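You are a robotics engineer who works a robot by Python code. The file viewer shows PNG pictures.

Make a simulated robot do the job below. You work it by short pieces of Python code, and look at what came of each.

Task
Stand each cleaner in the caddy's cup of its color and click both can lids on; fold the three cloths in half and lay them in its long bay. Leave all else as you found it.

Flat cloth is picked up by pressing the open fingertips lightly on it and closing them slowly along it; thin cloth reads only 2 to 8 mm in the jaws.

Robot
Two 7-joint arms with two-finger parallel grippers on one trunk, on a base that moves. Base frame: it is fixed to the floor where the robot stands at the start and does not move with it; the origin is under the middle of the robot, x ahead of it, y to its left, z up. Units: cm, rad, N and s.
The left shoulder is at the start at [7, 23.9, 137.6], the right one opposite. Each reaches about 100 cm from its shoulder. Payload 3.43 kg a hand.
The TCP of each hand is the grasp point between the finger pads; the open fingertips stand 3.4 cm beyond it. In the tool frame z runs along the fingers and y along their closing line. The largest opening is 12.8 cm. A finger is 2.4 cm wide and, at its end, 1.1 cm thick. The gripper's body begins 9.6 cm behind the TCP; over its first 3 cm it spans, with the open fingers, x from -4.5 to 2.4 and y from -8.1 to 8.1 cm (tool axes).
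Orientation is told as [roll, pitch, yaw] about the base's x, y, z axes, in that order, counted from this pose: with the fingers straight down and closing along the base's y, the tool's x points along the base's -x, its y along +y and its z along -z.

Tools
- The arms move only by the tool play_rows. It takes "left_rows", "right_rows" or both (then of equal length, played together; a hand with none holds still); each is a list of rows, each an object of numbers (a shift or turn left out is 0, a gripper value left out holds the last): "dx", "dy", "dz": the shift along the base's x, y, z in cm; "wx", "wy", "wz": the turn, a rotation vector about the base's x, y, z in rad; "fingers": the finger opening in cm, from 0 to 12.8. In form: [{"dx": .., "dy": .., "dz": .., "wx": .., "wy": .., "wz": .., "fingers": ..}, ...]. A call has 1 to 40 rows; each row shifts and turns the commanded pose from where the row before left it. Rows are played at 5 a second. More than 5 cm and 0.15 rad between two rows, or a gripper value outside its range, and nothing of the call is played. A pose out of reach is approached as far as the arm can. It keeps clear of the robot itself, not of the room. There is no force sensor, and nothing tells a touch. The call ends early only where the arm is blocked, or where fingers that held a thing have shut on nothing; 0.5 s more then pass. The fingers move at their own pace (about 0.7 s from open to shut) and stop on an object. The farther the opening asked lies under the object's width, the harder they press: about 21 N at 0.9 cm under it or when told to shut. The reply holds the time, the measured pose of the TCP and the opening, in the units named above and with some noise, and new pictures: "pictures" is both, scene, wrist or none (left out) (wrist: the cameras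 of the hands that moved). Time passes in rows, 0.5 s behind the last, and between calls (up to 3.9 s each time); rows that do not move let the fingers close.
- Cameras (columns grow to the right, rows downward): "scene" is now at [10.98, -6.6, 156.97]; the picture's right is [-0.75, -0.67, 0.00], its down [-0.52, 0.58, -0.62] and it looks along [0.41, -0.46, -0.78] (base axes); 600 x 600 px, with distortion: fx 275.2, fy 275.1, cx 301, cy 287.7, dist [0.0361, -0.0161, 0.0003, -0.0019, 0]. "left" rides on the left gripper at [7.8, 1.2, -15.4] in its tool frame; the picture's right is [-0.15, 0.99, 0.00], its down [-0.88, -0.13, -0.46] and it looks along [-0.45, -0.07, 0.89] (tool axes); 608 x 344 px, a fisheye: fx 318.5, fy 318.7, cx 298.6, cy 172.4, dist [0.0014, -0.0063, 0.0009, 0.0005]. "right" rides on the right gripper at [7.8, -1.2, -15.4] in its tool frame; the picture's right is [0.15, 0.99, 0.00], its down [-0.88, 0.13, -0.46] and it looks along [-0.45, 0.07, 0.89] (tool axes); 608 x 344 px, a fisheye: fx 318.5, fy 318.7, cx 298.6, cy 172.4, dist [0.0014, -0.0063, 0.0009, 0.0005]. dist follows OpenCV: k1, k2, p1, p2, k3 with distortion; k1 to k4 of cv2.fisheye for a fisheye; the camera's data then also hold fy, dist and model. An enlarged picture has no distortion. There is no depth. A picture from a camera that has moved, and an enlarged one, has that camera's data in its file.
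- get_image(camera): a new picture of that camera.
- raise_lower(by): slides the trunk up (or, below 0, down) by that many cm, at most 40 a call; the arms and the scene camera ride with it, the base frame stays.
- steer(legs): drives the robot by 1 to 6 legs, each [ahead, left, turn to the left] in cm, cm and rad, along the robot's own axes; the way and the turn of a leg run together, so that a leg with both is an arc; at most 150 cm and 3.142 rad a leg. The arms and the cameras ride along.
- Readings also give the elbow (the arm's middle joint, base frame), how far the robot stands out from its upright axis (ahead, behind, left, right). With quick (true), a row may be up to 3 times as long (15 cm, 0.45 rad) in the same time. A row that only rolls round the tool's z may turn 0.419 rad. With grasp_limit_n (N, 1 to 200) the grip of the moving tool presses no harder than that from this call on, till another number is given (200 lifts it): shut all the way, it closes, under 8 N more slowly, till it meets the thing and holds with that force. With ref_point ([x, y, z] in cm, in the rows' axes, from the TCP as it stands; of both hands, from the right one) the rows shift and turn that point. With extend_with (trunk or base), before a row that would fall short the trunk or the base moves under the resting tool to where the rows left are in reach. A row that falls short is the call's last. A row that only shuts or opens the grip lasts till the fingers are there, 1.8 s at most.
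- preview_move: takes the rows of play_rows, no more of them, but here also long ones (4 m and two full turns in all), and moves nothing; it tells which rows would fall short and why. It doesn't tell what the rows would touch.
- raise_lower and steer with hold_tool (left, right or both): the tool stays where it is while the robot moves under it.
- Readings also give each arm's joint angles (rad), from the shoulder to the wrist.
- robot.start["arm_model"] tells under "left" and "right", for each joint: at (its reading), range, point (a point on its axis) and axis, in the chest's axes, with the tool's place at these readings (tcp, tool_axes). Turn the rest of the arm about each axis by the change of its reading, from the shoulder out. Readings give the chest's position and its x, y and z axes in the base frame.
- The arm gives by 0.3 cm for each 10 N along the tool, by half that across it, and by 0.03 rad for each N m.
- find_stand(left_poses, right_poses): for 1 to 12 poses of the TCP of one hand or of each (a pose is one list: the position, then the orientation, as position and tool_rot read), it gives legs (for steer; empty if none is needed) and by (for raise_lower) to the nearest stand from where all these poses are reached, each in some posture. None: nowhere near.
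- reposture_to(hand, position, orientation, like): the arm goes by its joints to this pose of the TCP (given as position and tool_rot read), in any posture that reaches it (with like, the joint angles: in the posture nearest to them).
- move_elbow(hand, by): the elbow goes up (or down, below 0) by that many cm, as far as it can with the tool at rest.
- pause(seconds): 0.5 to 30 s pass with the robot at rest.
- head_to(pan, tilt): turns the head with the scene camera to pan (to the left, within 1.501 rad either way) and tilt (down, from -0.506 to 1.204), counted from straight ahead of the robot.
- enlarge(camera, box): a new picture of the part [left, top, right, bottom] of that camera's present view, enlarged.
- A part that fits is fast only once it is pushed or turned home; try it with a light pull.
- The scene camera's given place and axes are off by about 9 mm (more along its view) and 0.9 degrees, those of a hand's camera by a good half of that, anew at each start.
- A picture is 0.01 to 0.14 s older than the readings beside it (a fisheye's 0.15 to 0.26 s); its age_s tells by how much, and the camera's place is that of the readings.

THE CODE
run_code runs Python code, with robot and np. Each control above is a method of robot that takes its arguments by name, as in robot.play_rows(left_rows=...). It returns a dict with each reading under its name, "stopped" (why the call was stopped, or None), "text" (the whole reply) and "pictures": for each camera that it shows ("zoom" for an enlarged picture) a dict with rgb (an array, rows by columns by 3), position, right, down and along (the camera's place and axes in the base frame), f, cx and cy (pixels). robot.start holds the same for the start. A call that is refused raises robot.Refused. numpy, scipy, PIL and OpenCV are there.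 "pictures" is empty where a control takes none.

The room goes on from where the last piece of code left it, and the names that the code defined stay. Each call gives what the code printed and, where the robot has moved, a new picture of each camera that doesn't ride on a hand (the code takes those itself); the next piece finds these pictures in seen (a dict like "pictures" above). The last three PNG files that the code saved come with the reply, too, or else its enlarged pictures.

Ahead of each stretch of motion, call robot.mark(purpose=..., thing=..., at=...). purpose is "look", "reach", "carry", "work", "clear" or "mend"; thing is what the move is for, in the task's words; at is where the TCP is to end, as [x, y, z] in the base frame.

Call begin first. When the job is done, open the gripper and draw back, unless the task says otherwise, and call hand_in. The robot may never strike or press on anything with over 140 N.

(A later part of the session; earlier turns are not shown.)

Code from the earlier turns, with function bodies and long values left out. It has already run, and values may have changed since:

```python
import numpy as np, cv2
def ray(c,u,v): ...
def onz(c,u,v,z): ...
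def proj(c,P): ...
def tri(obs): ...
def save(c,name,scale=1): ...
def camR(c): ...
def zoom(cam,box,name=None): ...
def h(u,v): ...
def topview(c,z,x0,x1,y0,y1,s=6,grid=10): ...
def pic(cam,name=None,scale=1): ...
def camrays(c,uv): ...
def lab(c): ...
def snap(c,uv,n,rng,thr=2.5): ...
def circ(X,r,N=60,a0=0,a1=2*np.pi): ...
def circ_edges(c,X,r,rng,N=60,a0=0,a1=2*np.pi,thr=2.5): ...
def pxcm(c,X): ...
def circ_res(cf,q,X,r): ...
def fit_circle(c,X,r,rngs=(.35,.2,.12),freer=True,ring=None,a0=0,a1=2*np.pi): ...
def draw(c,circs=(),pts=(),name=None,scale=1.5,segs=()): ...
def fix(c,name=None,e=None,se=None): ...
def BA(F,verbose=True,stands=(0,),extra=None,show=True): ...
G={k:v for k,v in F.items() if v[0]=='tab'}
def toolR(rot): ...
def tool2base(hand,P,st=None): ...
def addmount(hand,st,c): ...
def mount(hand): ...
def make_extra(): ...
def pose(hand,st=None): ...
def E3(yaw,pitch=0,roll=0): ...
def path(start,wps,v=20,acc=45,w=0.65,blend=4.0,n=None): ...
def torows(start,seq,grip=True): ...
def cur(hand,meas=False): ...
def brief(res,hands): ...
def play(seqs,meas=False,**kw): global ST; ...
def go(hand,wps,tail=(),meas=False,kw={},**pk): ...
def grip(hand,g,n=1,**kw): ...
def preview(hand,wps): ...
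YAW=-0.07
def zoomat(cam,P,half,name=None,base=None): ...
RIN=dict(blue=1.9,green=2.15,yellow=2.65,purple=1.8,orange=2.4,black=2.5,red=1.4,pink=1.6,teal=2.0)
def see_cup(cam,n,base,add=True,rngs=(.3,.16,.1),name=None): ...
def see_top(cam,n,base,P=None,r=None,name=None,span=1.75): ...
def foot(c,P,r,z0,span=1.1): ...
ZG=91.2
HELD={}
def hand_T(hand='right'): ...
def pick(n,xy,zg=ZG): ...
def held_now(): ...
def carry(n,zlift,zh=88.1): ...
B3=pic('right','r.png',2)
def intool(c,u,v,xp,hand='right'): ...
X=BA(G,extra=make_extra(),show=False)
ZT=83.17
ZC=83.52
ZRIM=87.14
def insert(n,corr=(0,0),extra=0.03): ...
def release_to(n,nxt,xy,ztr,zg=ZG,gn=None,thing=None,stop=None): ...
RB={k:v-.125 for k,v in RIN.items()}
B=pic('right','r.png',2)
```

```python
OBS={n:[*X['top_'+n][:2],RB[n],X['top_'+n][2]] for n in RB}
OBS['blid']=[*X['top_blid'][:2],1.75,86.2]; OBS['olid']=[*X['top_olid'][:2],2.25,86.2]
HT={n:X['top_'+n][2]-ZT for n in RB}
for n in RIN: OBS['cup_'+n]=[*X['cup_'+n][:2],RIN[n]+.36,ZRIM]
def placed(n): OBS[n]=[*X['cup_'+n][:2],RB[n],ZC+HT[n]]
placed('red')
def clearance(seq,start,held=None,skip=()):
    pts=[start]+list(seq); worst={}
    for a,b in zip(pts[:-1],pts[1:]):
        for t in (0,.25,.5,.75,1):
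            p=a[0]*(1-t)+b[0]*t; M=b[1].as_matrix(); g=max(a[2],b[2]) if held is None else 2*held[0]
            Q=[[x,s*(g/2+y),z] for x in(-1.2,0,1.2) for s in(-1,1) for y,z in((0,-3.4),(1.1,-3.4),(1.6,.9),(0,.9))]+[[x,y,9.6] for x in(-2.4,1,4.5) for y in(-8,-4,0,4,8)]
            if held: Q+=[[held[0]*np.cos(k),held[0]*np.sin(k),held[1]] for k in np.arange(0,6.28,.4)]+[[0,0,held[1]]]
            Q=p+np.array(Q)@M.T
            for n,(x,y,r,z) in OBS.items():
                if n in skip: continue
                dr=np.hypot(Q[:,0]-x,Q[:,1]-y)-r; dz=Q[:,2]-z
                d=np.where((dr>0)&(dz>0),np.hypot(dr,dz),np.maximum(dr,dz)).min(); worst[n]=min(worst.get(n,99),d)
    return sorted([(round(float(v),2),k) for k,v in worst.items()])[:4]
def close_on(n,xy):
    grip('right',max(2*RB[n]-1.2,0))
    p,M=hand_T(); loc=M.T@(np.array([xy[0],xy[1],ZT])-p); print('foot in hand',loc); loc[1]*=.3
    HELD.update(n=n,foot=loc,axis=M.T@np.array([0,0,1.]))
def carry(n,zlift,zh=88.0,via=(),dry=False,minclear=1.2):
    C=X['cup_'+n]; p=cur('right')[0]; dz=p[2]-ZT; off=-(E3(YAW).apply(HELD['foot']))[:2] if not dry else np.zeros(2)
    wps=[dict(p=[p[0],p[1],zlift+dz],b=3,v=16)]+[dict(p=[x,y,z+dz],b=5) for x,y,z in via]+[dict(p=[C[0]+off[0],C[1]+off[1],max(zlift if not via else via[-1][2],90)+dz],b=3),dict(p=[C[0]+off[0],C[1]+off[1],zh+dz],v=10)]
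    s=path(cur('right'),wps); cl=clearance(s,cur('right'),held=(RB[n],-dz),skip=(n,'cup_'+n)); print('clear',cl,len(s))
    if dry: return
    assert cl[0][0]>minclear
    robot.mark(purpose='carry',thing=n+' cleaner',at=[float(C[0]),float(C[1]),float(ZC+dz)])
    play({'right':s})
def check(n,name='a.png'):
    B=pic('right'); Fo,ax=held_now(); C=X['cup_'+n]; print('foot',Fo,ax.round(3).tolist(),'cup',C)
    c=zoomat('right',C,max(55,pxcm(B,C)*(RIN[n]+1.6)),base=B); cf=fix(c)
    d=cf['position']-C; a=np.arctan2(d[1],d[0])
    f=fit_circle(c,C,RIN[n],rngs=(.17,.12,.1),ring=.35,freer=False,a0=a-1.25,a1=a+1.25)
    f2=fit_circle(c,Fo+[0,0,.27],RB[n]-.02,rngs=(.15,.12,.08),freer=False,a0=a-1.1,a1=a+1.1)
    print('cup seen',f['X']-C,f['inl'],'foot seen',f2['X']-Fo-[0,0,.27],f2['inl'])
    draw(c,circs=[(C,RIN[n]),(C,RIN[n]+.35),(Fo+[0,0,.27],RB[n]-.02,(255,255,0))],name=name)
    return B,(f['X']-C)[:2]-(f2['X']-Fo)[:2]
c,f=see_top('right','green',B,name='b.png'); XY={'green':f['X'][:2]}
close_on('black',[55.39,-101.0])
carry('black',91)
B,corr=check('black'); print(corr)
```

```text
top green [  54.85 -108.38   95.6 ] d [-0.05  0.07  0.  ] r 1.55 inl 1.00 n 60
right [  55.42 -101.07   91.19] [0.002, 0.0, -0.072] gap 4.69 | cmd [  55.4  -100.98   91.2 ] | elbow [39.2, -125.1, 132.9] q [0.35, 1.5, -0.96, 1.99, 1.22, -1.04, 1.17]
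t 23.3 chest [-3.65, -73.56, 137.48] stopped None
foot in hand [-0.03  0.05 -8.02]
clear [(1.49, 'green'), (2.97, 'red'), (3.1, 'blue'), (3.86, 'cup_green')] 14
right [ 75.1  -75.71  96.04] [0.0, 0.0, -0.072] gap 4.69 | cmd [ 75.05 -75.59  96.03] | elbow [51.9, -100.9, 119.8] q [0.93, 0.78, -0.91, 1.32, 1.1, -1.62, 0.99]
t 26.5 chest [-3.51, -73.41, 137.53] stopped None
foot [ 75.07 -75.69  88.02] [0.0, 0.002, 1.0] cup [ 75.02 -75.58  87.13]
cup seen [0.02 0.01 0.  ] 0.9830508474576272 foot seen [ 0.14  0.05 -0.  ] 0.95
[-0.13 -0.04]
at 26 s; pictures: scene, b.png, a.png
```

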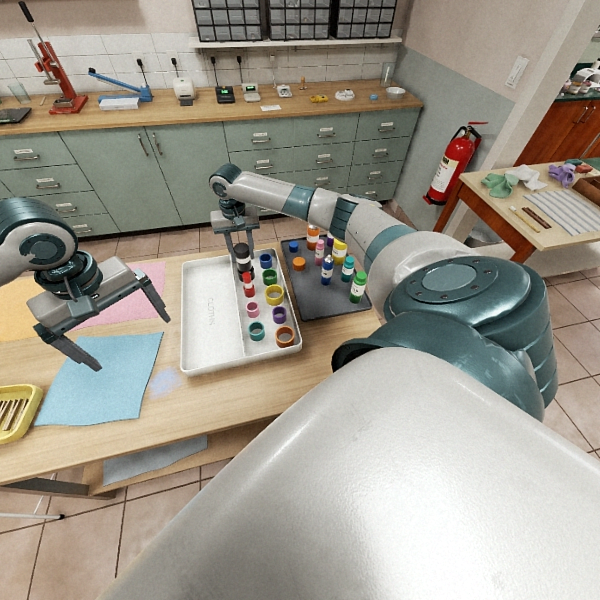

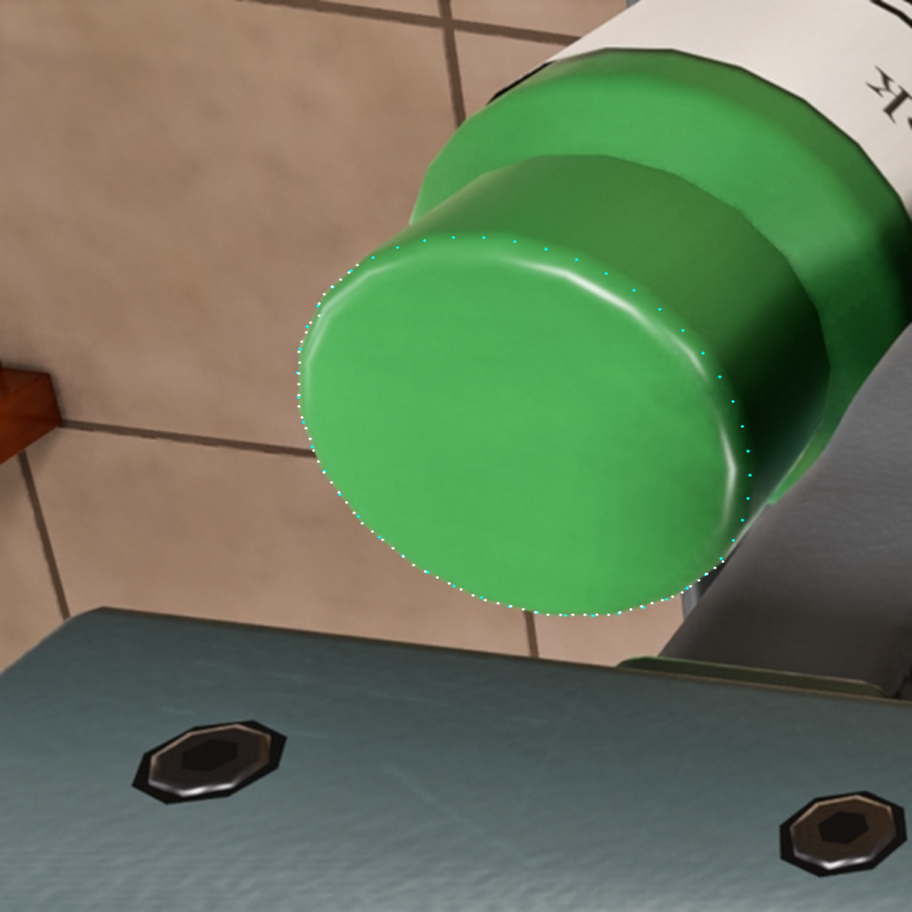

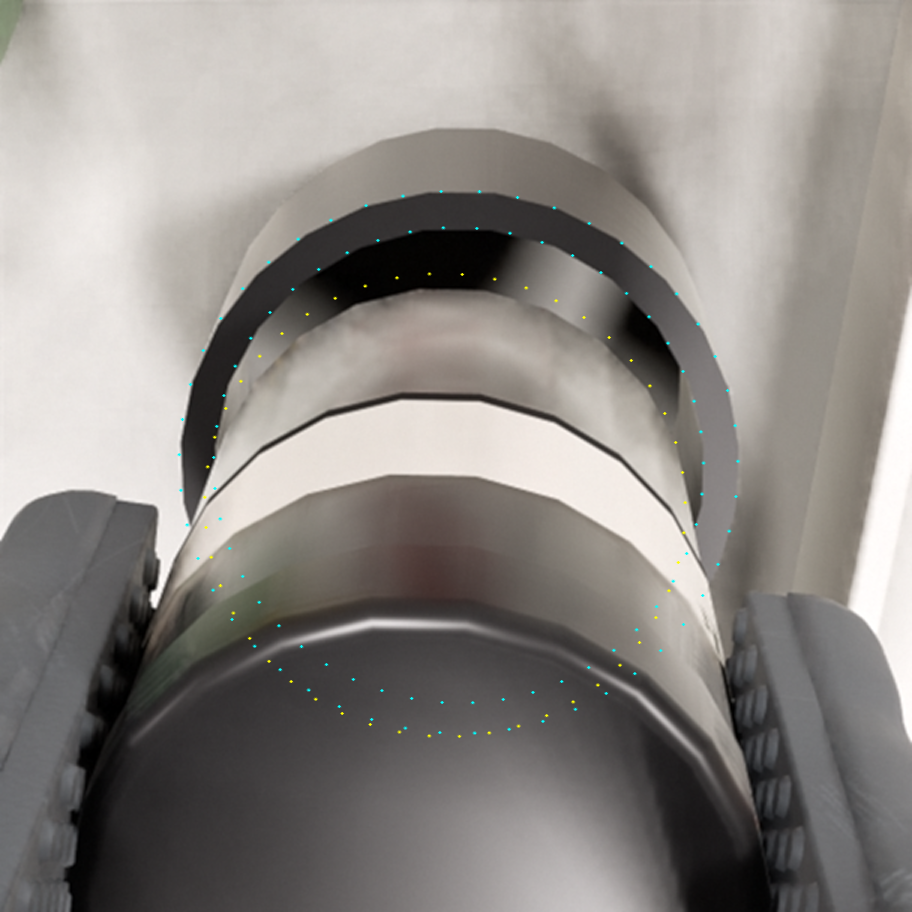

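```python
def release_to(n,nxt,xy,ztr,zg=ZG,gn=None,thing=None,stop=None,via=()):
    p=cur('right')[0]; g0=2*RB[n]+1.6; gn=gn or 2*RB[nxt]+1.6; placed(n)
    zs=stop or zg; st=(p,cur('right')[1],g0)
    wps=[dict(p=[p[0],p[1],ztr],b=2.5,v=16,R=E3(YAW))]+[dict(p=list(v),b=4) for v in via]+[dict(p=[xy[0],xy[1],ztr],b=2.5,g=gn),dict(p=[xy[0],xy[1],zs],v=12)]
    s=path(st,wps); cl=clearance(s,st); print('clear',cl,len(s)); assert cl[0][0]>.55
    robot.mark(purpose='clear',thing=n+' cleaner',at=[float(p[0]),float(p[1]),float(ztr)])
    grip('right',g0)
    robot.mark(purpose='reach',thing=thing or nxt+' cleaner',at=[float(xy[0]),float(xy[1]),float(zg)])
    play({'right':s})
def insert_check(n,corr):
    insert(n,corr=np.array(corr)+[.09,0])
    p,R=pose('right'); dp=p-cur('right')[0]; print('lag',dp)
    zoomat('right',X['cup_'+n],75,name='c.png')
    assert abs(dp[2])<.2
insert_check('black',corr)
release_to('black','green',[54.88,-108.41],101.5)
B=pic('right','r.png',2); c,f=see_top('right','green',B,name='b.png')
```

```text
corr [-0.09  0.08  0.  ] drop 4.469880719076628
right [ 75.05 -75.58  91.55] [0.0, 0.0, -0.072] gap 4.69 | cmd [ 75.01 -75.63  91.57] | elbow [51.3, -100.1, 118.4] q [0.89, 0.75, -0.94, 1.26, 1.08, -1.53, 0.97]
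t 27.9 chest [-3.51, -73.4, 137.61] stopped None
foot [ 75.02 -75.56  83.53]
lag [ 0.04  0.05 -0.02]
clear [(0.75, 'black'), (0.76, 'green'), (1.06, 'cup_black'), (1.76, 'blue')] 19
right [ 75.01 -75.54  91.59] [0.0, 0.002, -0.072] gap 6.38 | cmd [ 75.01 -75.63  91.57] | elbow [51.3, -100.1, 118.4] q [0.89, 0.75, -0.94, 1.26, 1.08, -1.53, 0.97]
t 28.4 chest [-3.54, -73.4, 137.61] stopped None
right [  54.82 -108.33   91.19] [-0.002, 0.002, -0.072] gap 5.8 | cmd [  54.88 -108.41   91.2 ] | elbow [37.5, -126.5, 137.9] q [0.32, 1.64, -1.07, 1.93, 1.32, -0.85, 1.03]
t 32.8 chest [-3.65, -73.59, 137.49] stopped None
top green [  54.95 -108.47   95.6 ] d [ 0.05 -0.03  0.  ] r 1.49 inl 0.97 n 60
at 33 s; pictures: scene, c.png, r.png, b.png
```

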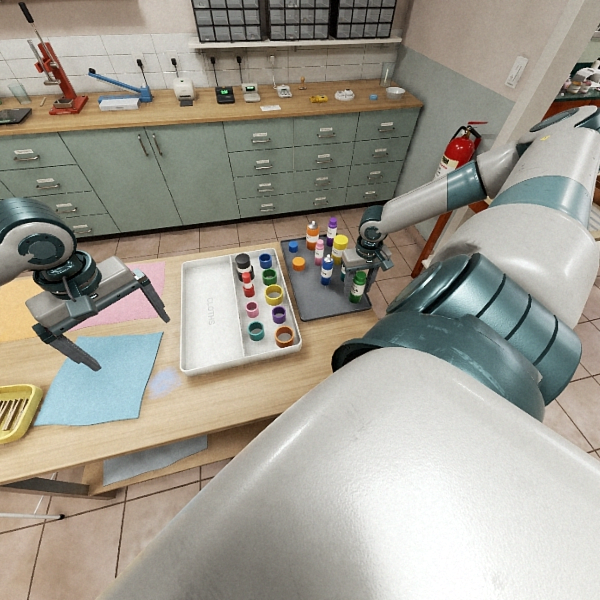

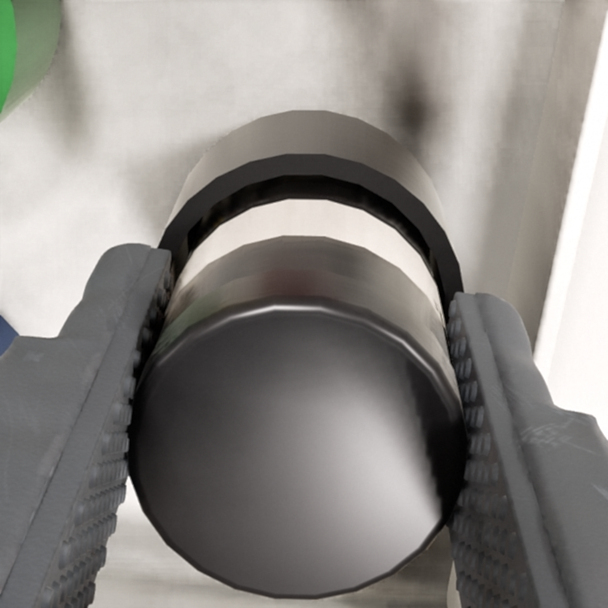

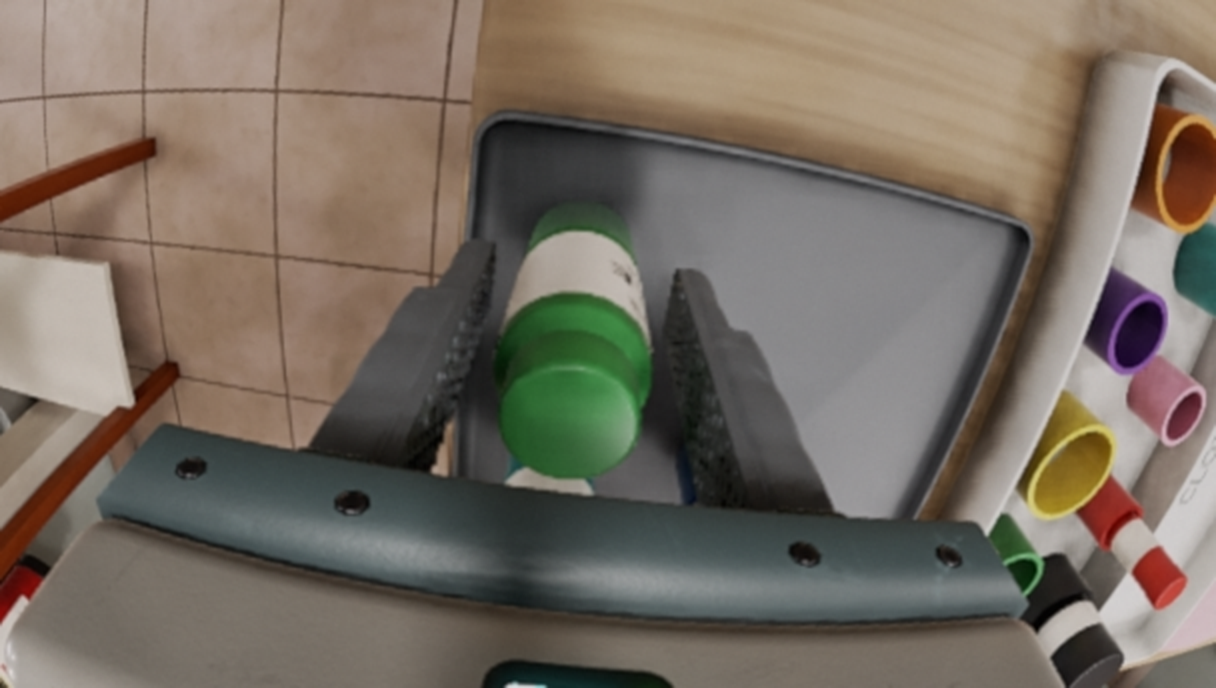

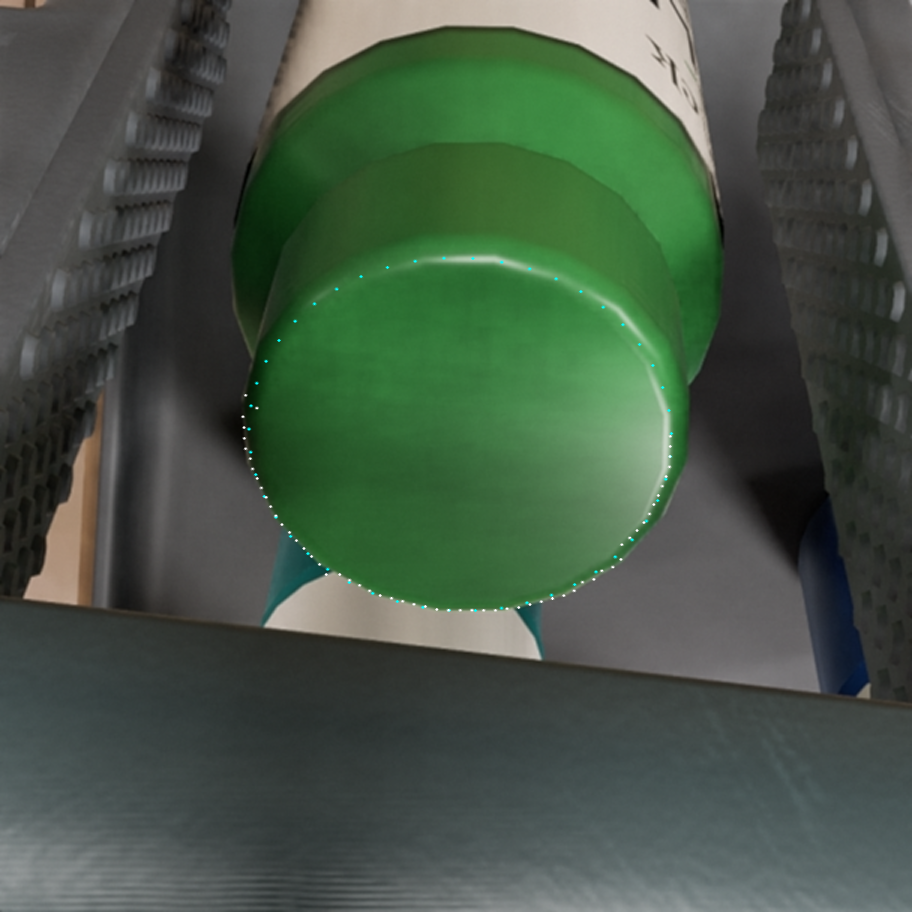

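```python
close_on('green',[54.89,-108.41])
carry('green',90.5,via=[(57.5,-98,90.5)])
B,corr=check('green'); print(corr); save(B,'r.png',2)
```

```text
right [  54.84 -108.36   91.18] [-0.003, 0.003, -0.072] gap 3.95 | cmd [  54.88 -108.41   91.2 ] | elbow [37.5, -126.5, 137.9] q [0.32, 1.63, -1.07, 1.93, 1.32, -0.85, 1.02]
t 33.7 chest [-3.66, -73.6, 137.49] stopped None
foot in hand [ 0.08 -0.02 -8.01]
clear [(3.0, 'cup_yellow'), (3.01, 'black'), (3.12, 'blue'), (3.92, 'cup_blue')] 13
right [ 70.52 -83.01  96.05] [-0.002, 0.003, -0.072] gap 3.95 | cmd [ 70.58 -83.07  96.03] | elbow [48.9, -109.5, 121.0] q [0.8, 0.98, -0.88, 1.57, 1.17, -1.58, 1.06]
t 37.6 chest [-3.53, -73.46, 137.54] stopped None
foot [ 70.57 -83.04  88.04] [-0.0, -0.001, 1.0] cup [ 70.65 -83.08  87.14]
cup seen [-0.03 -0.09  0.  ] 1.0 foot seen [ 0.11  0.01 -0.  ] 1.0
[-0.13 -0.1 ]
at 38 s; pictures: scene, a.png, r.png
```

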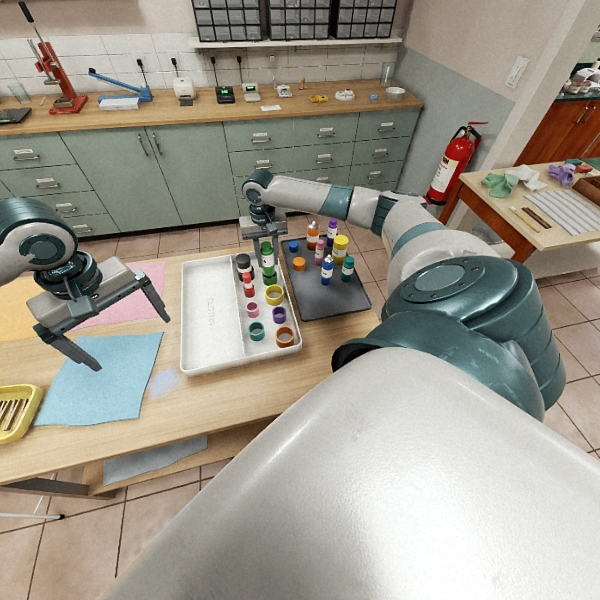

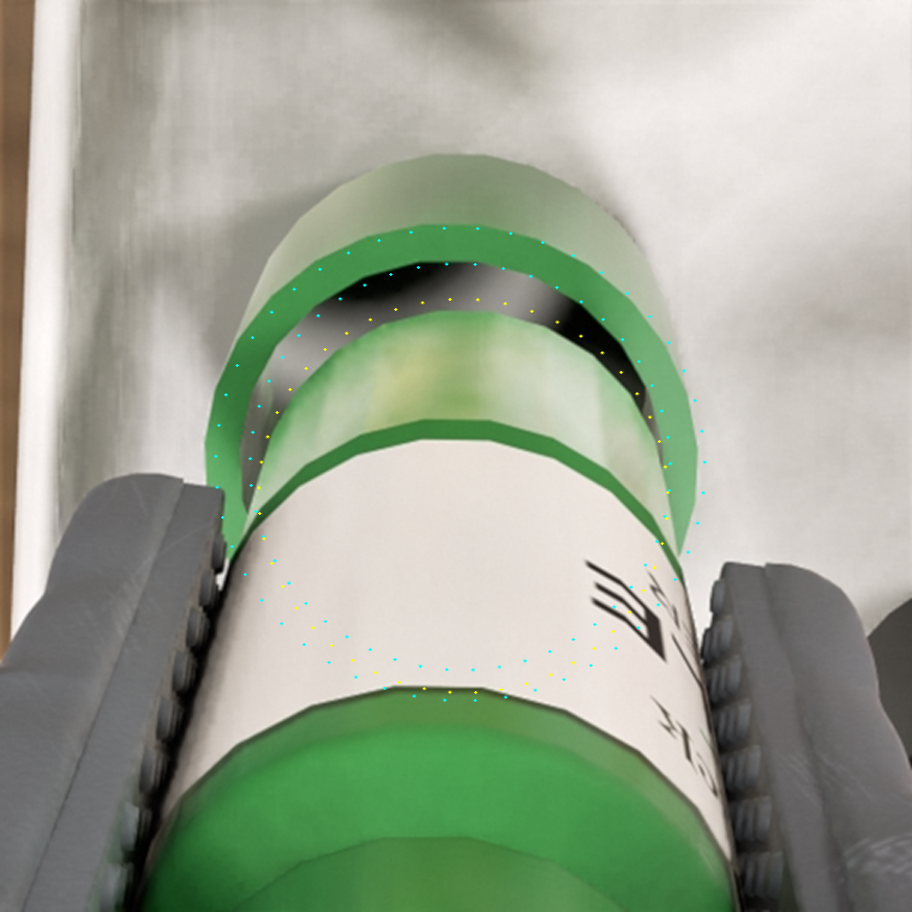

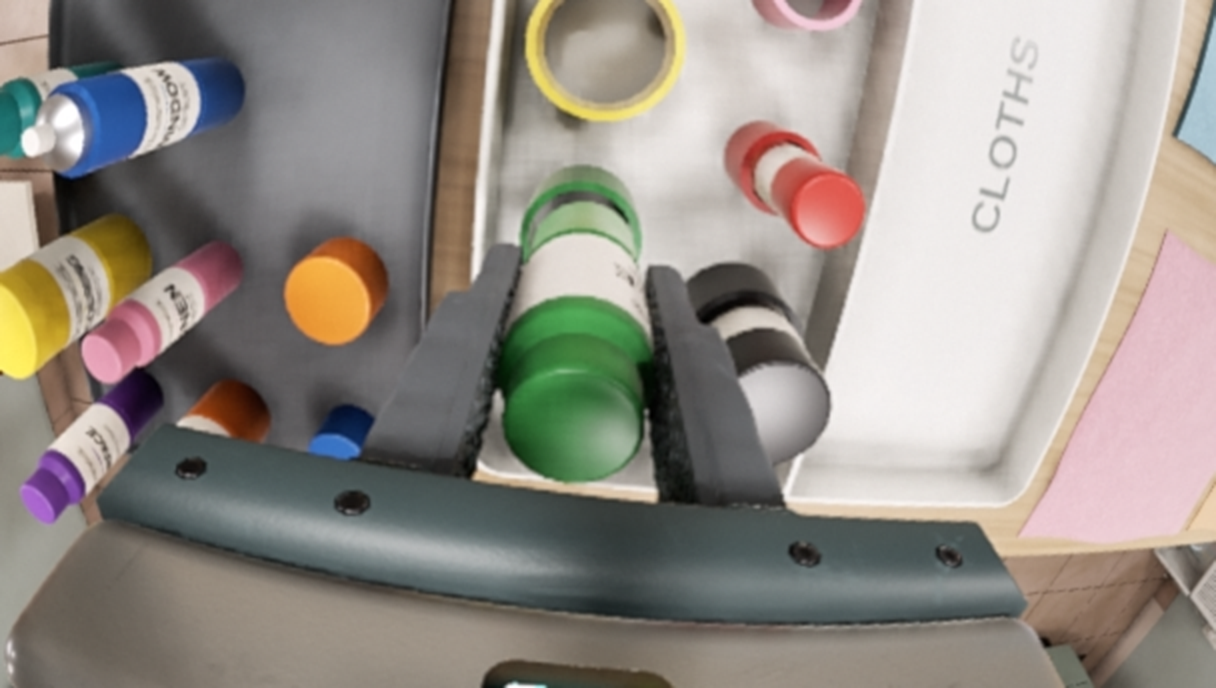

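```python
ims=[]
for n in ('olid','pink','purple'):
    c,f=see_top('right',n,B,r={'olid':2.2}.get(n)); ims.append(f['im']); G['top_'+n][1].append((c,*proj(fix(c),f['X']+[0,0,.12])[0],2.))
c=zoomat('right',X['top_blue']-[0,0,1.5],55,base=B); ims.append(draw(c,circs=[(X['top_blue'],.45),(X['top_blue']-[0,0,2.6],1.77)],scale=1)); CB=c
save(np.vstack([np.hstack(ims[:2]),np.hstack(ims[2:])]),'a.png')
insert_check('green',corr)
release_to('green','blue',X['top_blue'],102.5)
B=pic('right'); c=zoomat('right',X['top_blue']-[0,0,3],85,base=B)
draw(c,circs=[(X['top_blue'],.45),(X['top_blue']-[0,0,2.6],1.77),(np.r_[X['top_blue'][:2],ZT+.27],1.75)],name='b.png');None
```

```text
top olid [ 74.54 -94.93  86.05] d [-0.01 -0.11  0.  ] r 2.24 inl 1.00 n 60
top pink [  74.07 -102.57   94.01] d [ 0.04 -0.23  0.  ] r 1.15 inl 1.00 n 60
top purple [  82.88 -110.81   95.03] d [ 0.16 -0.38  0.  ] r 1.28 inl 1.00 n 60
corr [ 0.04 -0.15  0.  ] drop 4.489926590118871
right [ 70.5  -83.16  91.51] [0.004, -0.003, -0.071] gap 3.95 | cmd [ 70.56 -83.16  91.56] | elbow [48.2, -109.0, 119.2] q [0.74, 0.95, -0.89, 1.52, 1.13, -1.49, 1.03]
t 39.1 chest [-3.54, -73.46, 137.54] stopped None
foot [ 70.6  -83.14  83.5 ]
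lag [-0.06 -0.   -0.05]
clear [(0.67, 'green'), (0.75, 'blue'), (1.05, 'cup_green'), (1.46, 'teal')] 15
right [ 70.56 -83.15  91.57] [0.005, -0.003, -0.071] gap 5.66 | cmd [ 70.56 -83.16  91.56] | elbow [48.3, -109.0, 119.2] q [0.74, 0.95, -0.89, 1.51, 1.13, -1.5, 1.03]
t 39.6 chest [-3.57, -73.45, 137.54] stopped None
right [  64.78 -101.64   91.17] [-0.002, -0.003, -0.072] gap 5.35 | cmd [  64.75 -101.63   91.2 ] | elbow [41.4, -122.5, 128.7] q [0.49, 1.37, -0.92, 1.69, 1.32, -1.18, 0.92]
t 43.1 chest [-3.6, -73.56, 137.53] stopped None
at 43 s; pictures: scene, a.png, c.png, b.png
```

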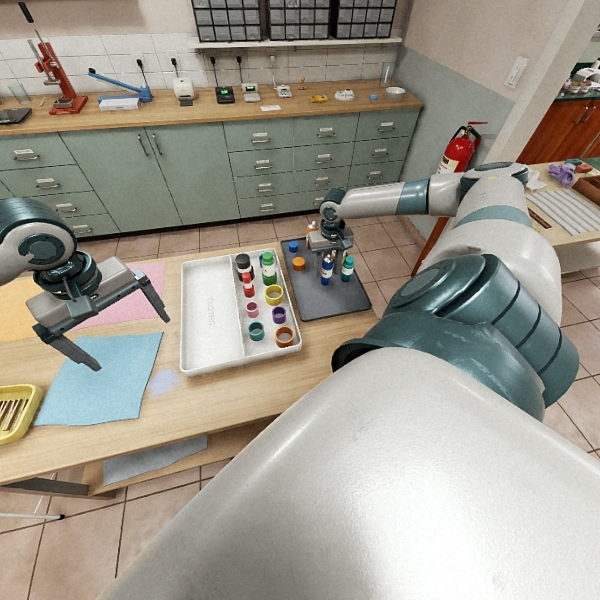

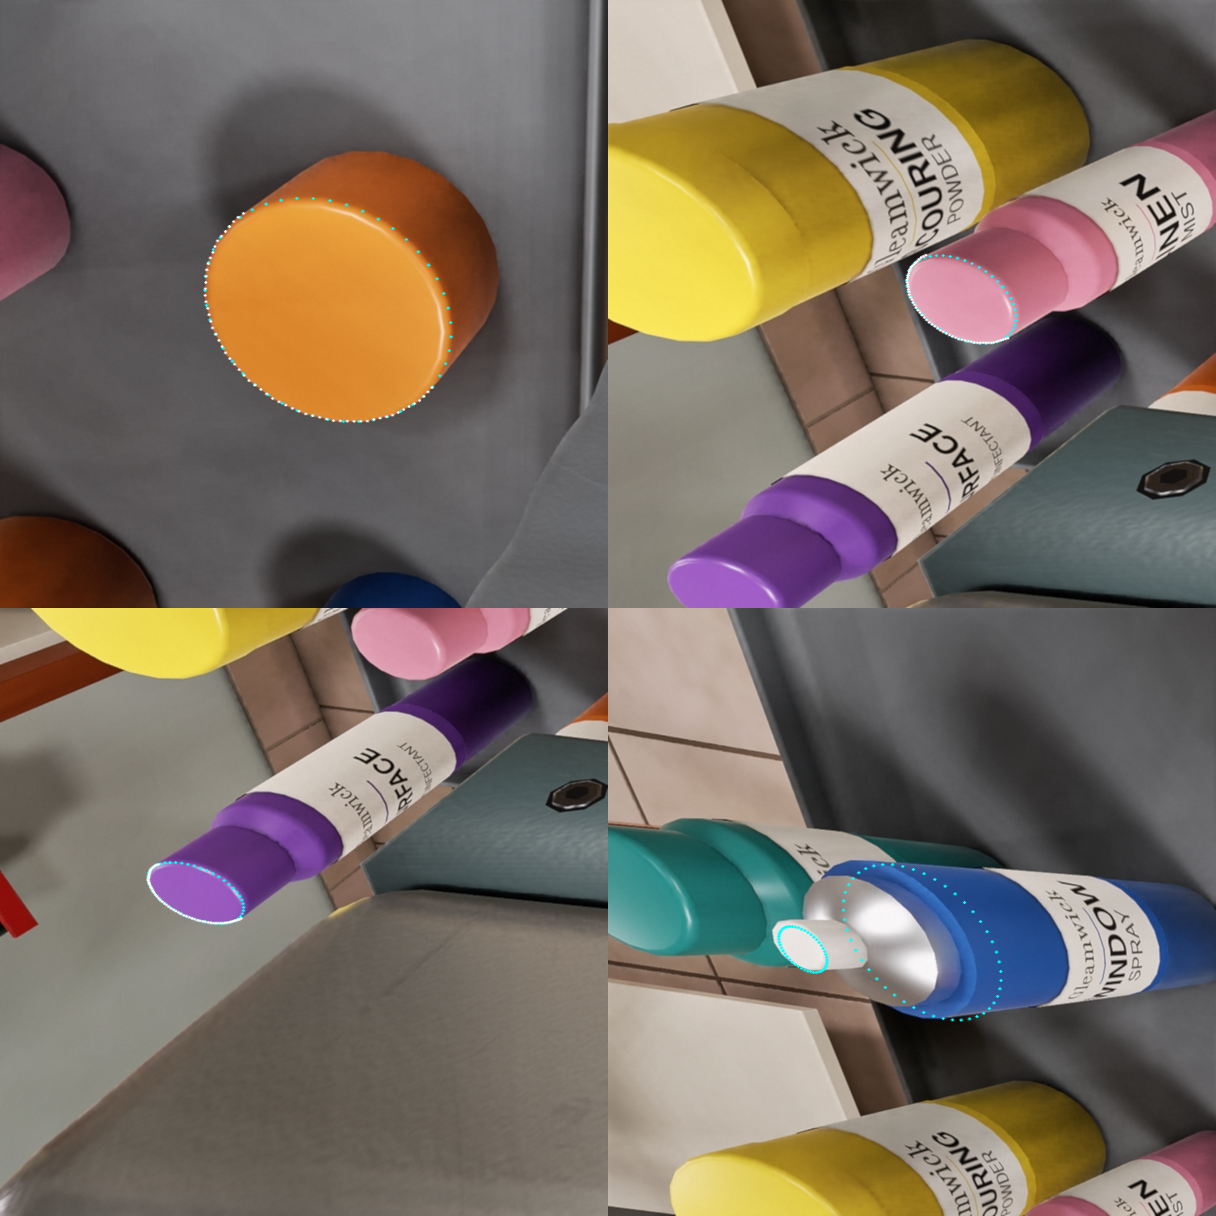

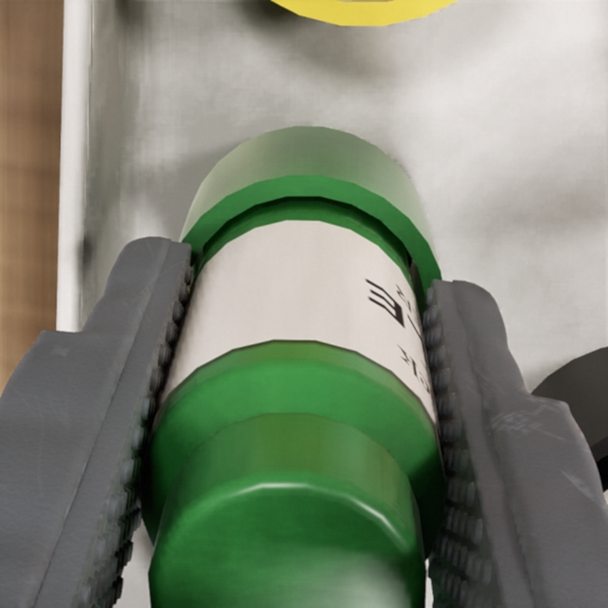

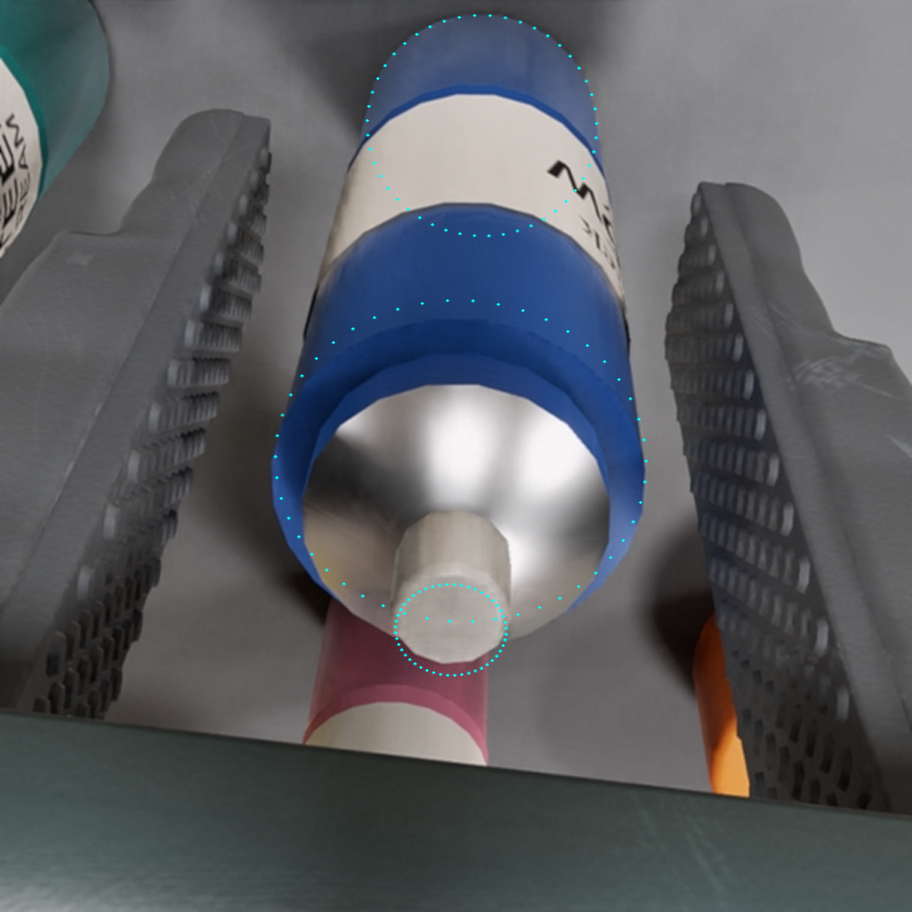

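```python
BLUE_PRE=c
close_on('blue',[64.72,-101.63])
carry('blue',90.5)
B,corr=check('blue'); print(corr); save(B,'r.png',2)
```

```text
right [  64.75 -101.61   91.16] [-0.002, -0.003, -0.072] gap 3.43 | cmd [  64.75 -101.63   91.2 ] | elbow [41.4, -122.5, 128.7] q [0.49, 1.37, -0.92, 1.69, 1.32, -1.18, 0.92]
t 43.6 chest [-3.6, -73.56, 137.53] stopped None
foot in hand [-0.05 -0.01 -7.99]
clear [(2.05, 'green'), (2.26, 'teal'), (3.28, 'black'), (3.86, 'pink')] 11
right [ 78.78 -83.5   95.96] [-0.002, -0.002, -0.072] gap 3.43 | cmd [ 78.73 -83.48  96.03] | elbow [51.5, -104.3, 121.6] q [0.93, 0.87, -0.91, 1.22, 1.14, -1.56, 0.82]
t 46.4 chest [-3.51, -73.44, 137.54] stopped None
foot [ 78.74 -83.52  87.97] [0.001, -0.0, 1.0] cup [ 78.67 -83.48  87.14]
cup seen [-0.03  0.    0.  ] 0.9916666666666667 foot seen [ 0.05  0.01 -0.  ] 1.0
[-0.07 -0.01]
at 46 s; pictures: scene, a.png, r.png
```

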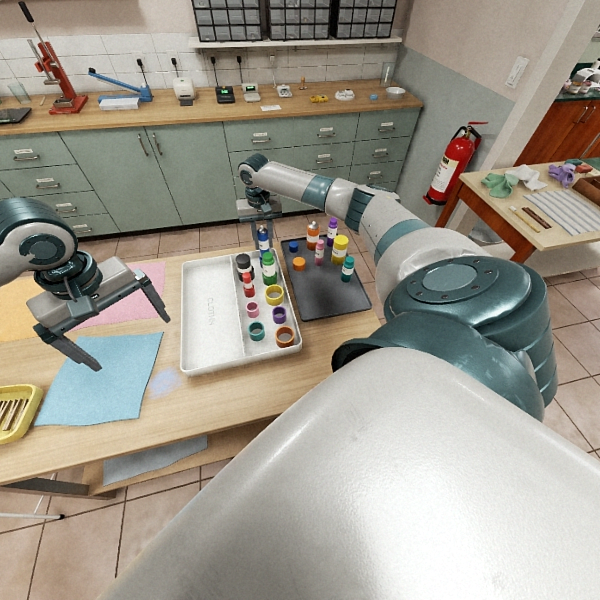

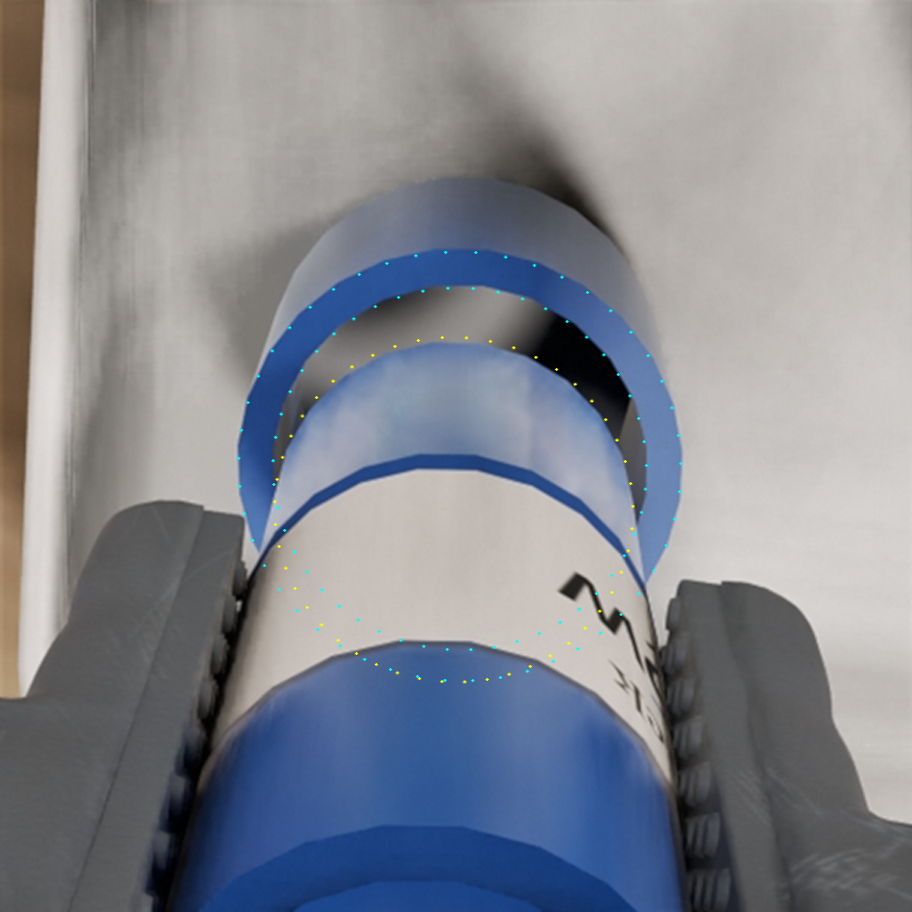

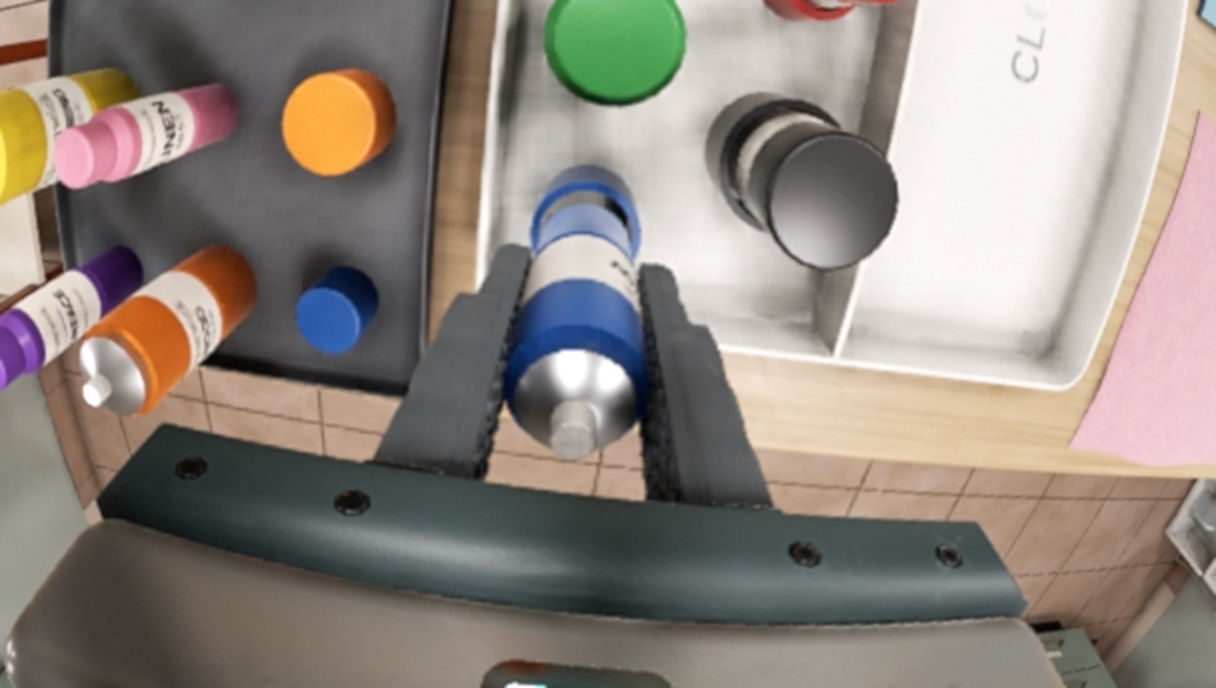

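```python
ims=[]
for n in ('olid','blid','pink'):
    c,f=see_top('right',n,B,r={'olid':2.22,'blid':1.7}.get(n)); ims.append(f['im']); G['top_'+n][1].append((c,*proj(fix(c),f['X']+[0,0,.12])[0],2.))
c=zoomat('right',X['top_orange']-[0,0,1.5],55,base=B); ims.append(draw(c,circs=[(X['top_orange'],.45),(X['top_orange']-[0,0,2.3],2.27)],scale=1)); CO=c
save(np.vstack([np.hstack(ims[:2]),np.hstack(ims[2:])]),'a.png')
Xn=BA(G,extra=make_extra(),show=False)
for k in Xn:
    if k[:3] in('cup','top'): print(k,Xn[k],Xn[k]-X[k])
X=Xn
insert_check('blue',corr-[.04,0])
release_to('blue','teal',X['top_teal'],102.5,zg=90.9)
B=pic('right'); c,f=see_top('right','teal',B,name='b.png')
```

```text
top olid [ 74.55 -94.79  86.05] d [-0.    0.03  0.  ] r 2.23 inl 1.00 n 60
top blid [ 83.83 -95.46  86.06] d [0.01 0.11 0.  ] r 1.72 inl 1.00 n 60
top pink [  74.02 -102.34   94.01] d [-0.  0.  0.] r 1.14 inl 0.88 n 60
scene [ 0.03  0.25 -1.14] [ 0.39  0.98 -0.7 ] sd [0.17 0.16 0.13] [0.1  0.11 0.09]
left [0.27 0.03 1.08] [-0.35 -0.46 -0.01] sd [0.04 0.05 0.06] [0.11 0.08 0.07]
right [ 0.44  0.35 -0.49] [0.37 0.01 0.03] sd [0.04 0.05 0.06] [0.12 0.09 0.07]
stand 0 [-0.03  0.16 -0.01 -0.04 -0.    0.  ]
{'cup': 87.14, 'tab': 82.68} [0.07 0.18] rms 0.5510524282106538
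cup_blue [ 78.67 -83.48  87.14] [-0.    0.    0.01]
cup_green [ 70.65 -83.08  87.15] [-0.    0.    0.01]
cup_yellow [ 62.68 -82.71  87.15] [-0.    0.    0.01]
cup_purple [ 54.66 -82.33  87.15] [-0.  0.  0.]
cup_orange [ 46.65 -81.95  87.15] [-0.  0.  0.]
cup_black [ 75.01 -75.57  87.14] [-0.    0.    0.01]
cup_red [ 67.03 -75.2   87.14] [-0.    0.    0.01]
cup_pink [ 59.03 -74.82  87.13] [-0.  0.  0.]
cup_teal [ 51.01 -74.44  87.14] [-0.  0.  0.]
top_red [ 56.03 -93.53  92.61] [-0.01 -0.    0.  ]
top_black [  55.39 -100.98   92.3 ] [-0.01  0.    0.  ]
top_green [  54.89 -108.45   95.72] [-0.01  0.    0.  ]
top_teal [  64.2  -109.11   93.18] [-0.01  0.    0.01]
top_yellow [  73.45 -109.77   93.75] [-0.01  0.01  0.02]
top_pink [  74.02 -102.37   94.14] [-0.   -0.03  0.02]
top_purple [  82.64 -110.38   95.26] [-0.09  0.05  0.11]
top_blue [  64.74 -101.62   96.36] [-0.01  0.    0.01]
top_orange [  83.34 -103.05   95.28] [-0.01  0.    0.02]
top_blid [ 83.78 -95.47  86.24] [-0.04  0.1   0.06]
top_olid [ 74.55 -94.85  86.16] [-0.   -0.03 -0.01]
corr [-0.09  0.03  0.  ] drop 4.420023901398978
right [ 78.63 -83.45  91.61] [0.005, 0.0, -0.063] gap 3.43 | cmd [ 78.69 -83.47  91.54] | elbow [51.0, -103.5, 119.7] q [0.88, 0.84, -0.91, 1.15, 1.13, -1.48, 0.78]
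t 47.9 chest [-3.51, -73.43, 137.54] stopped None
foot [ 78.58 -83.41  83.62]
lag [-0.06  0.02  0.07]
clear [(0.74, 'blue'), (0.8, 'teal'), (1.04, 'cup_blue'), (2.2, 'black')] 18
right [ 78.7  -83.45  91.53] [0.005, 0.002, -0.072] gap 5.12 | cmd [ 78.69 -83.47  91.54] | elbow [51.0, -103.4, 119.7] q [0.88, 0.83, -0.91, 1.14, 1.13, -1.48, 0.79]
t 48.4 chest [-3.53, -73.43, 137.54] stopped None
right [  64.17 -109.07   90.96] [0.007, 0.002, -0.072] gap 5.12 | cmd [  64.2  -109.11   90.9 ] | elbow [39.5, -124.8, 132.6] q [0.39, 1.49, -0.95, 1.63, 1.45, -1.02, 0.76]
t 52.5 chest [-3.61, -73.59, 137.5] stopped None
top teal [  64.2  -109.18   93.06] d [ 0.   -0.07  0.  ] r 1.44 inl 0.98 n 60
at 52 s; pictures: scene, a.png, c.png, b.png
```

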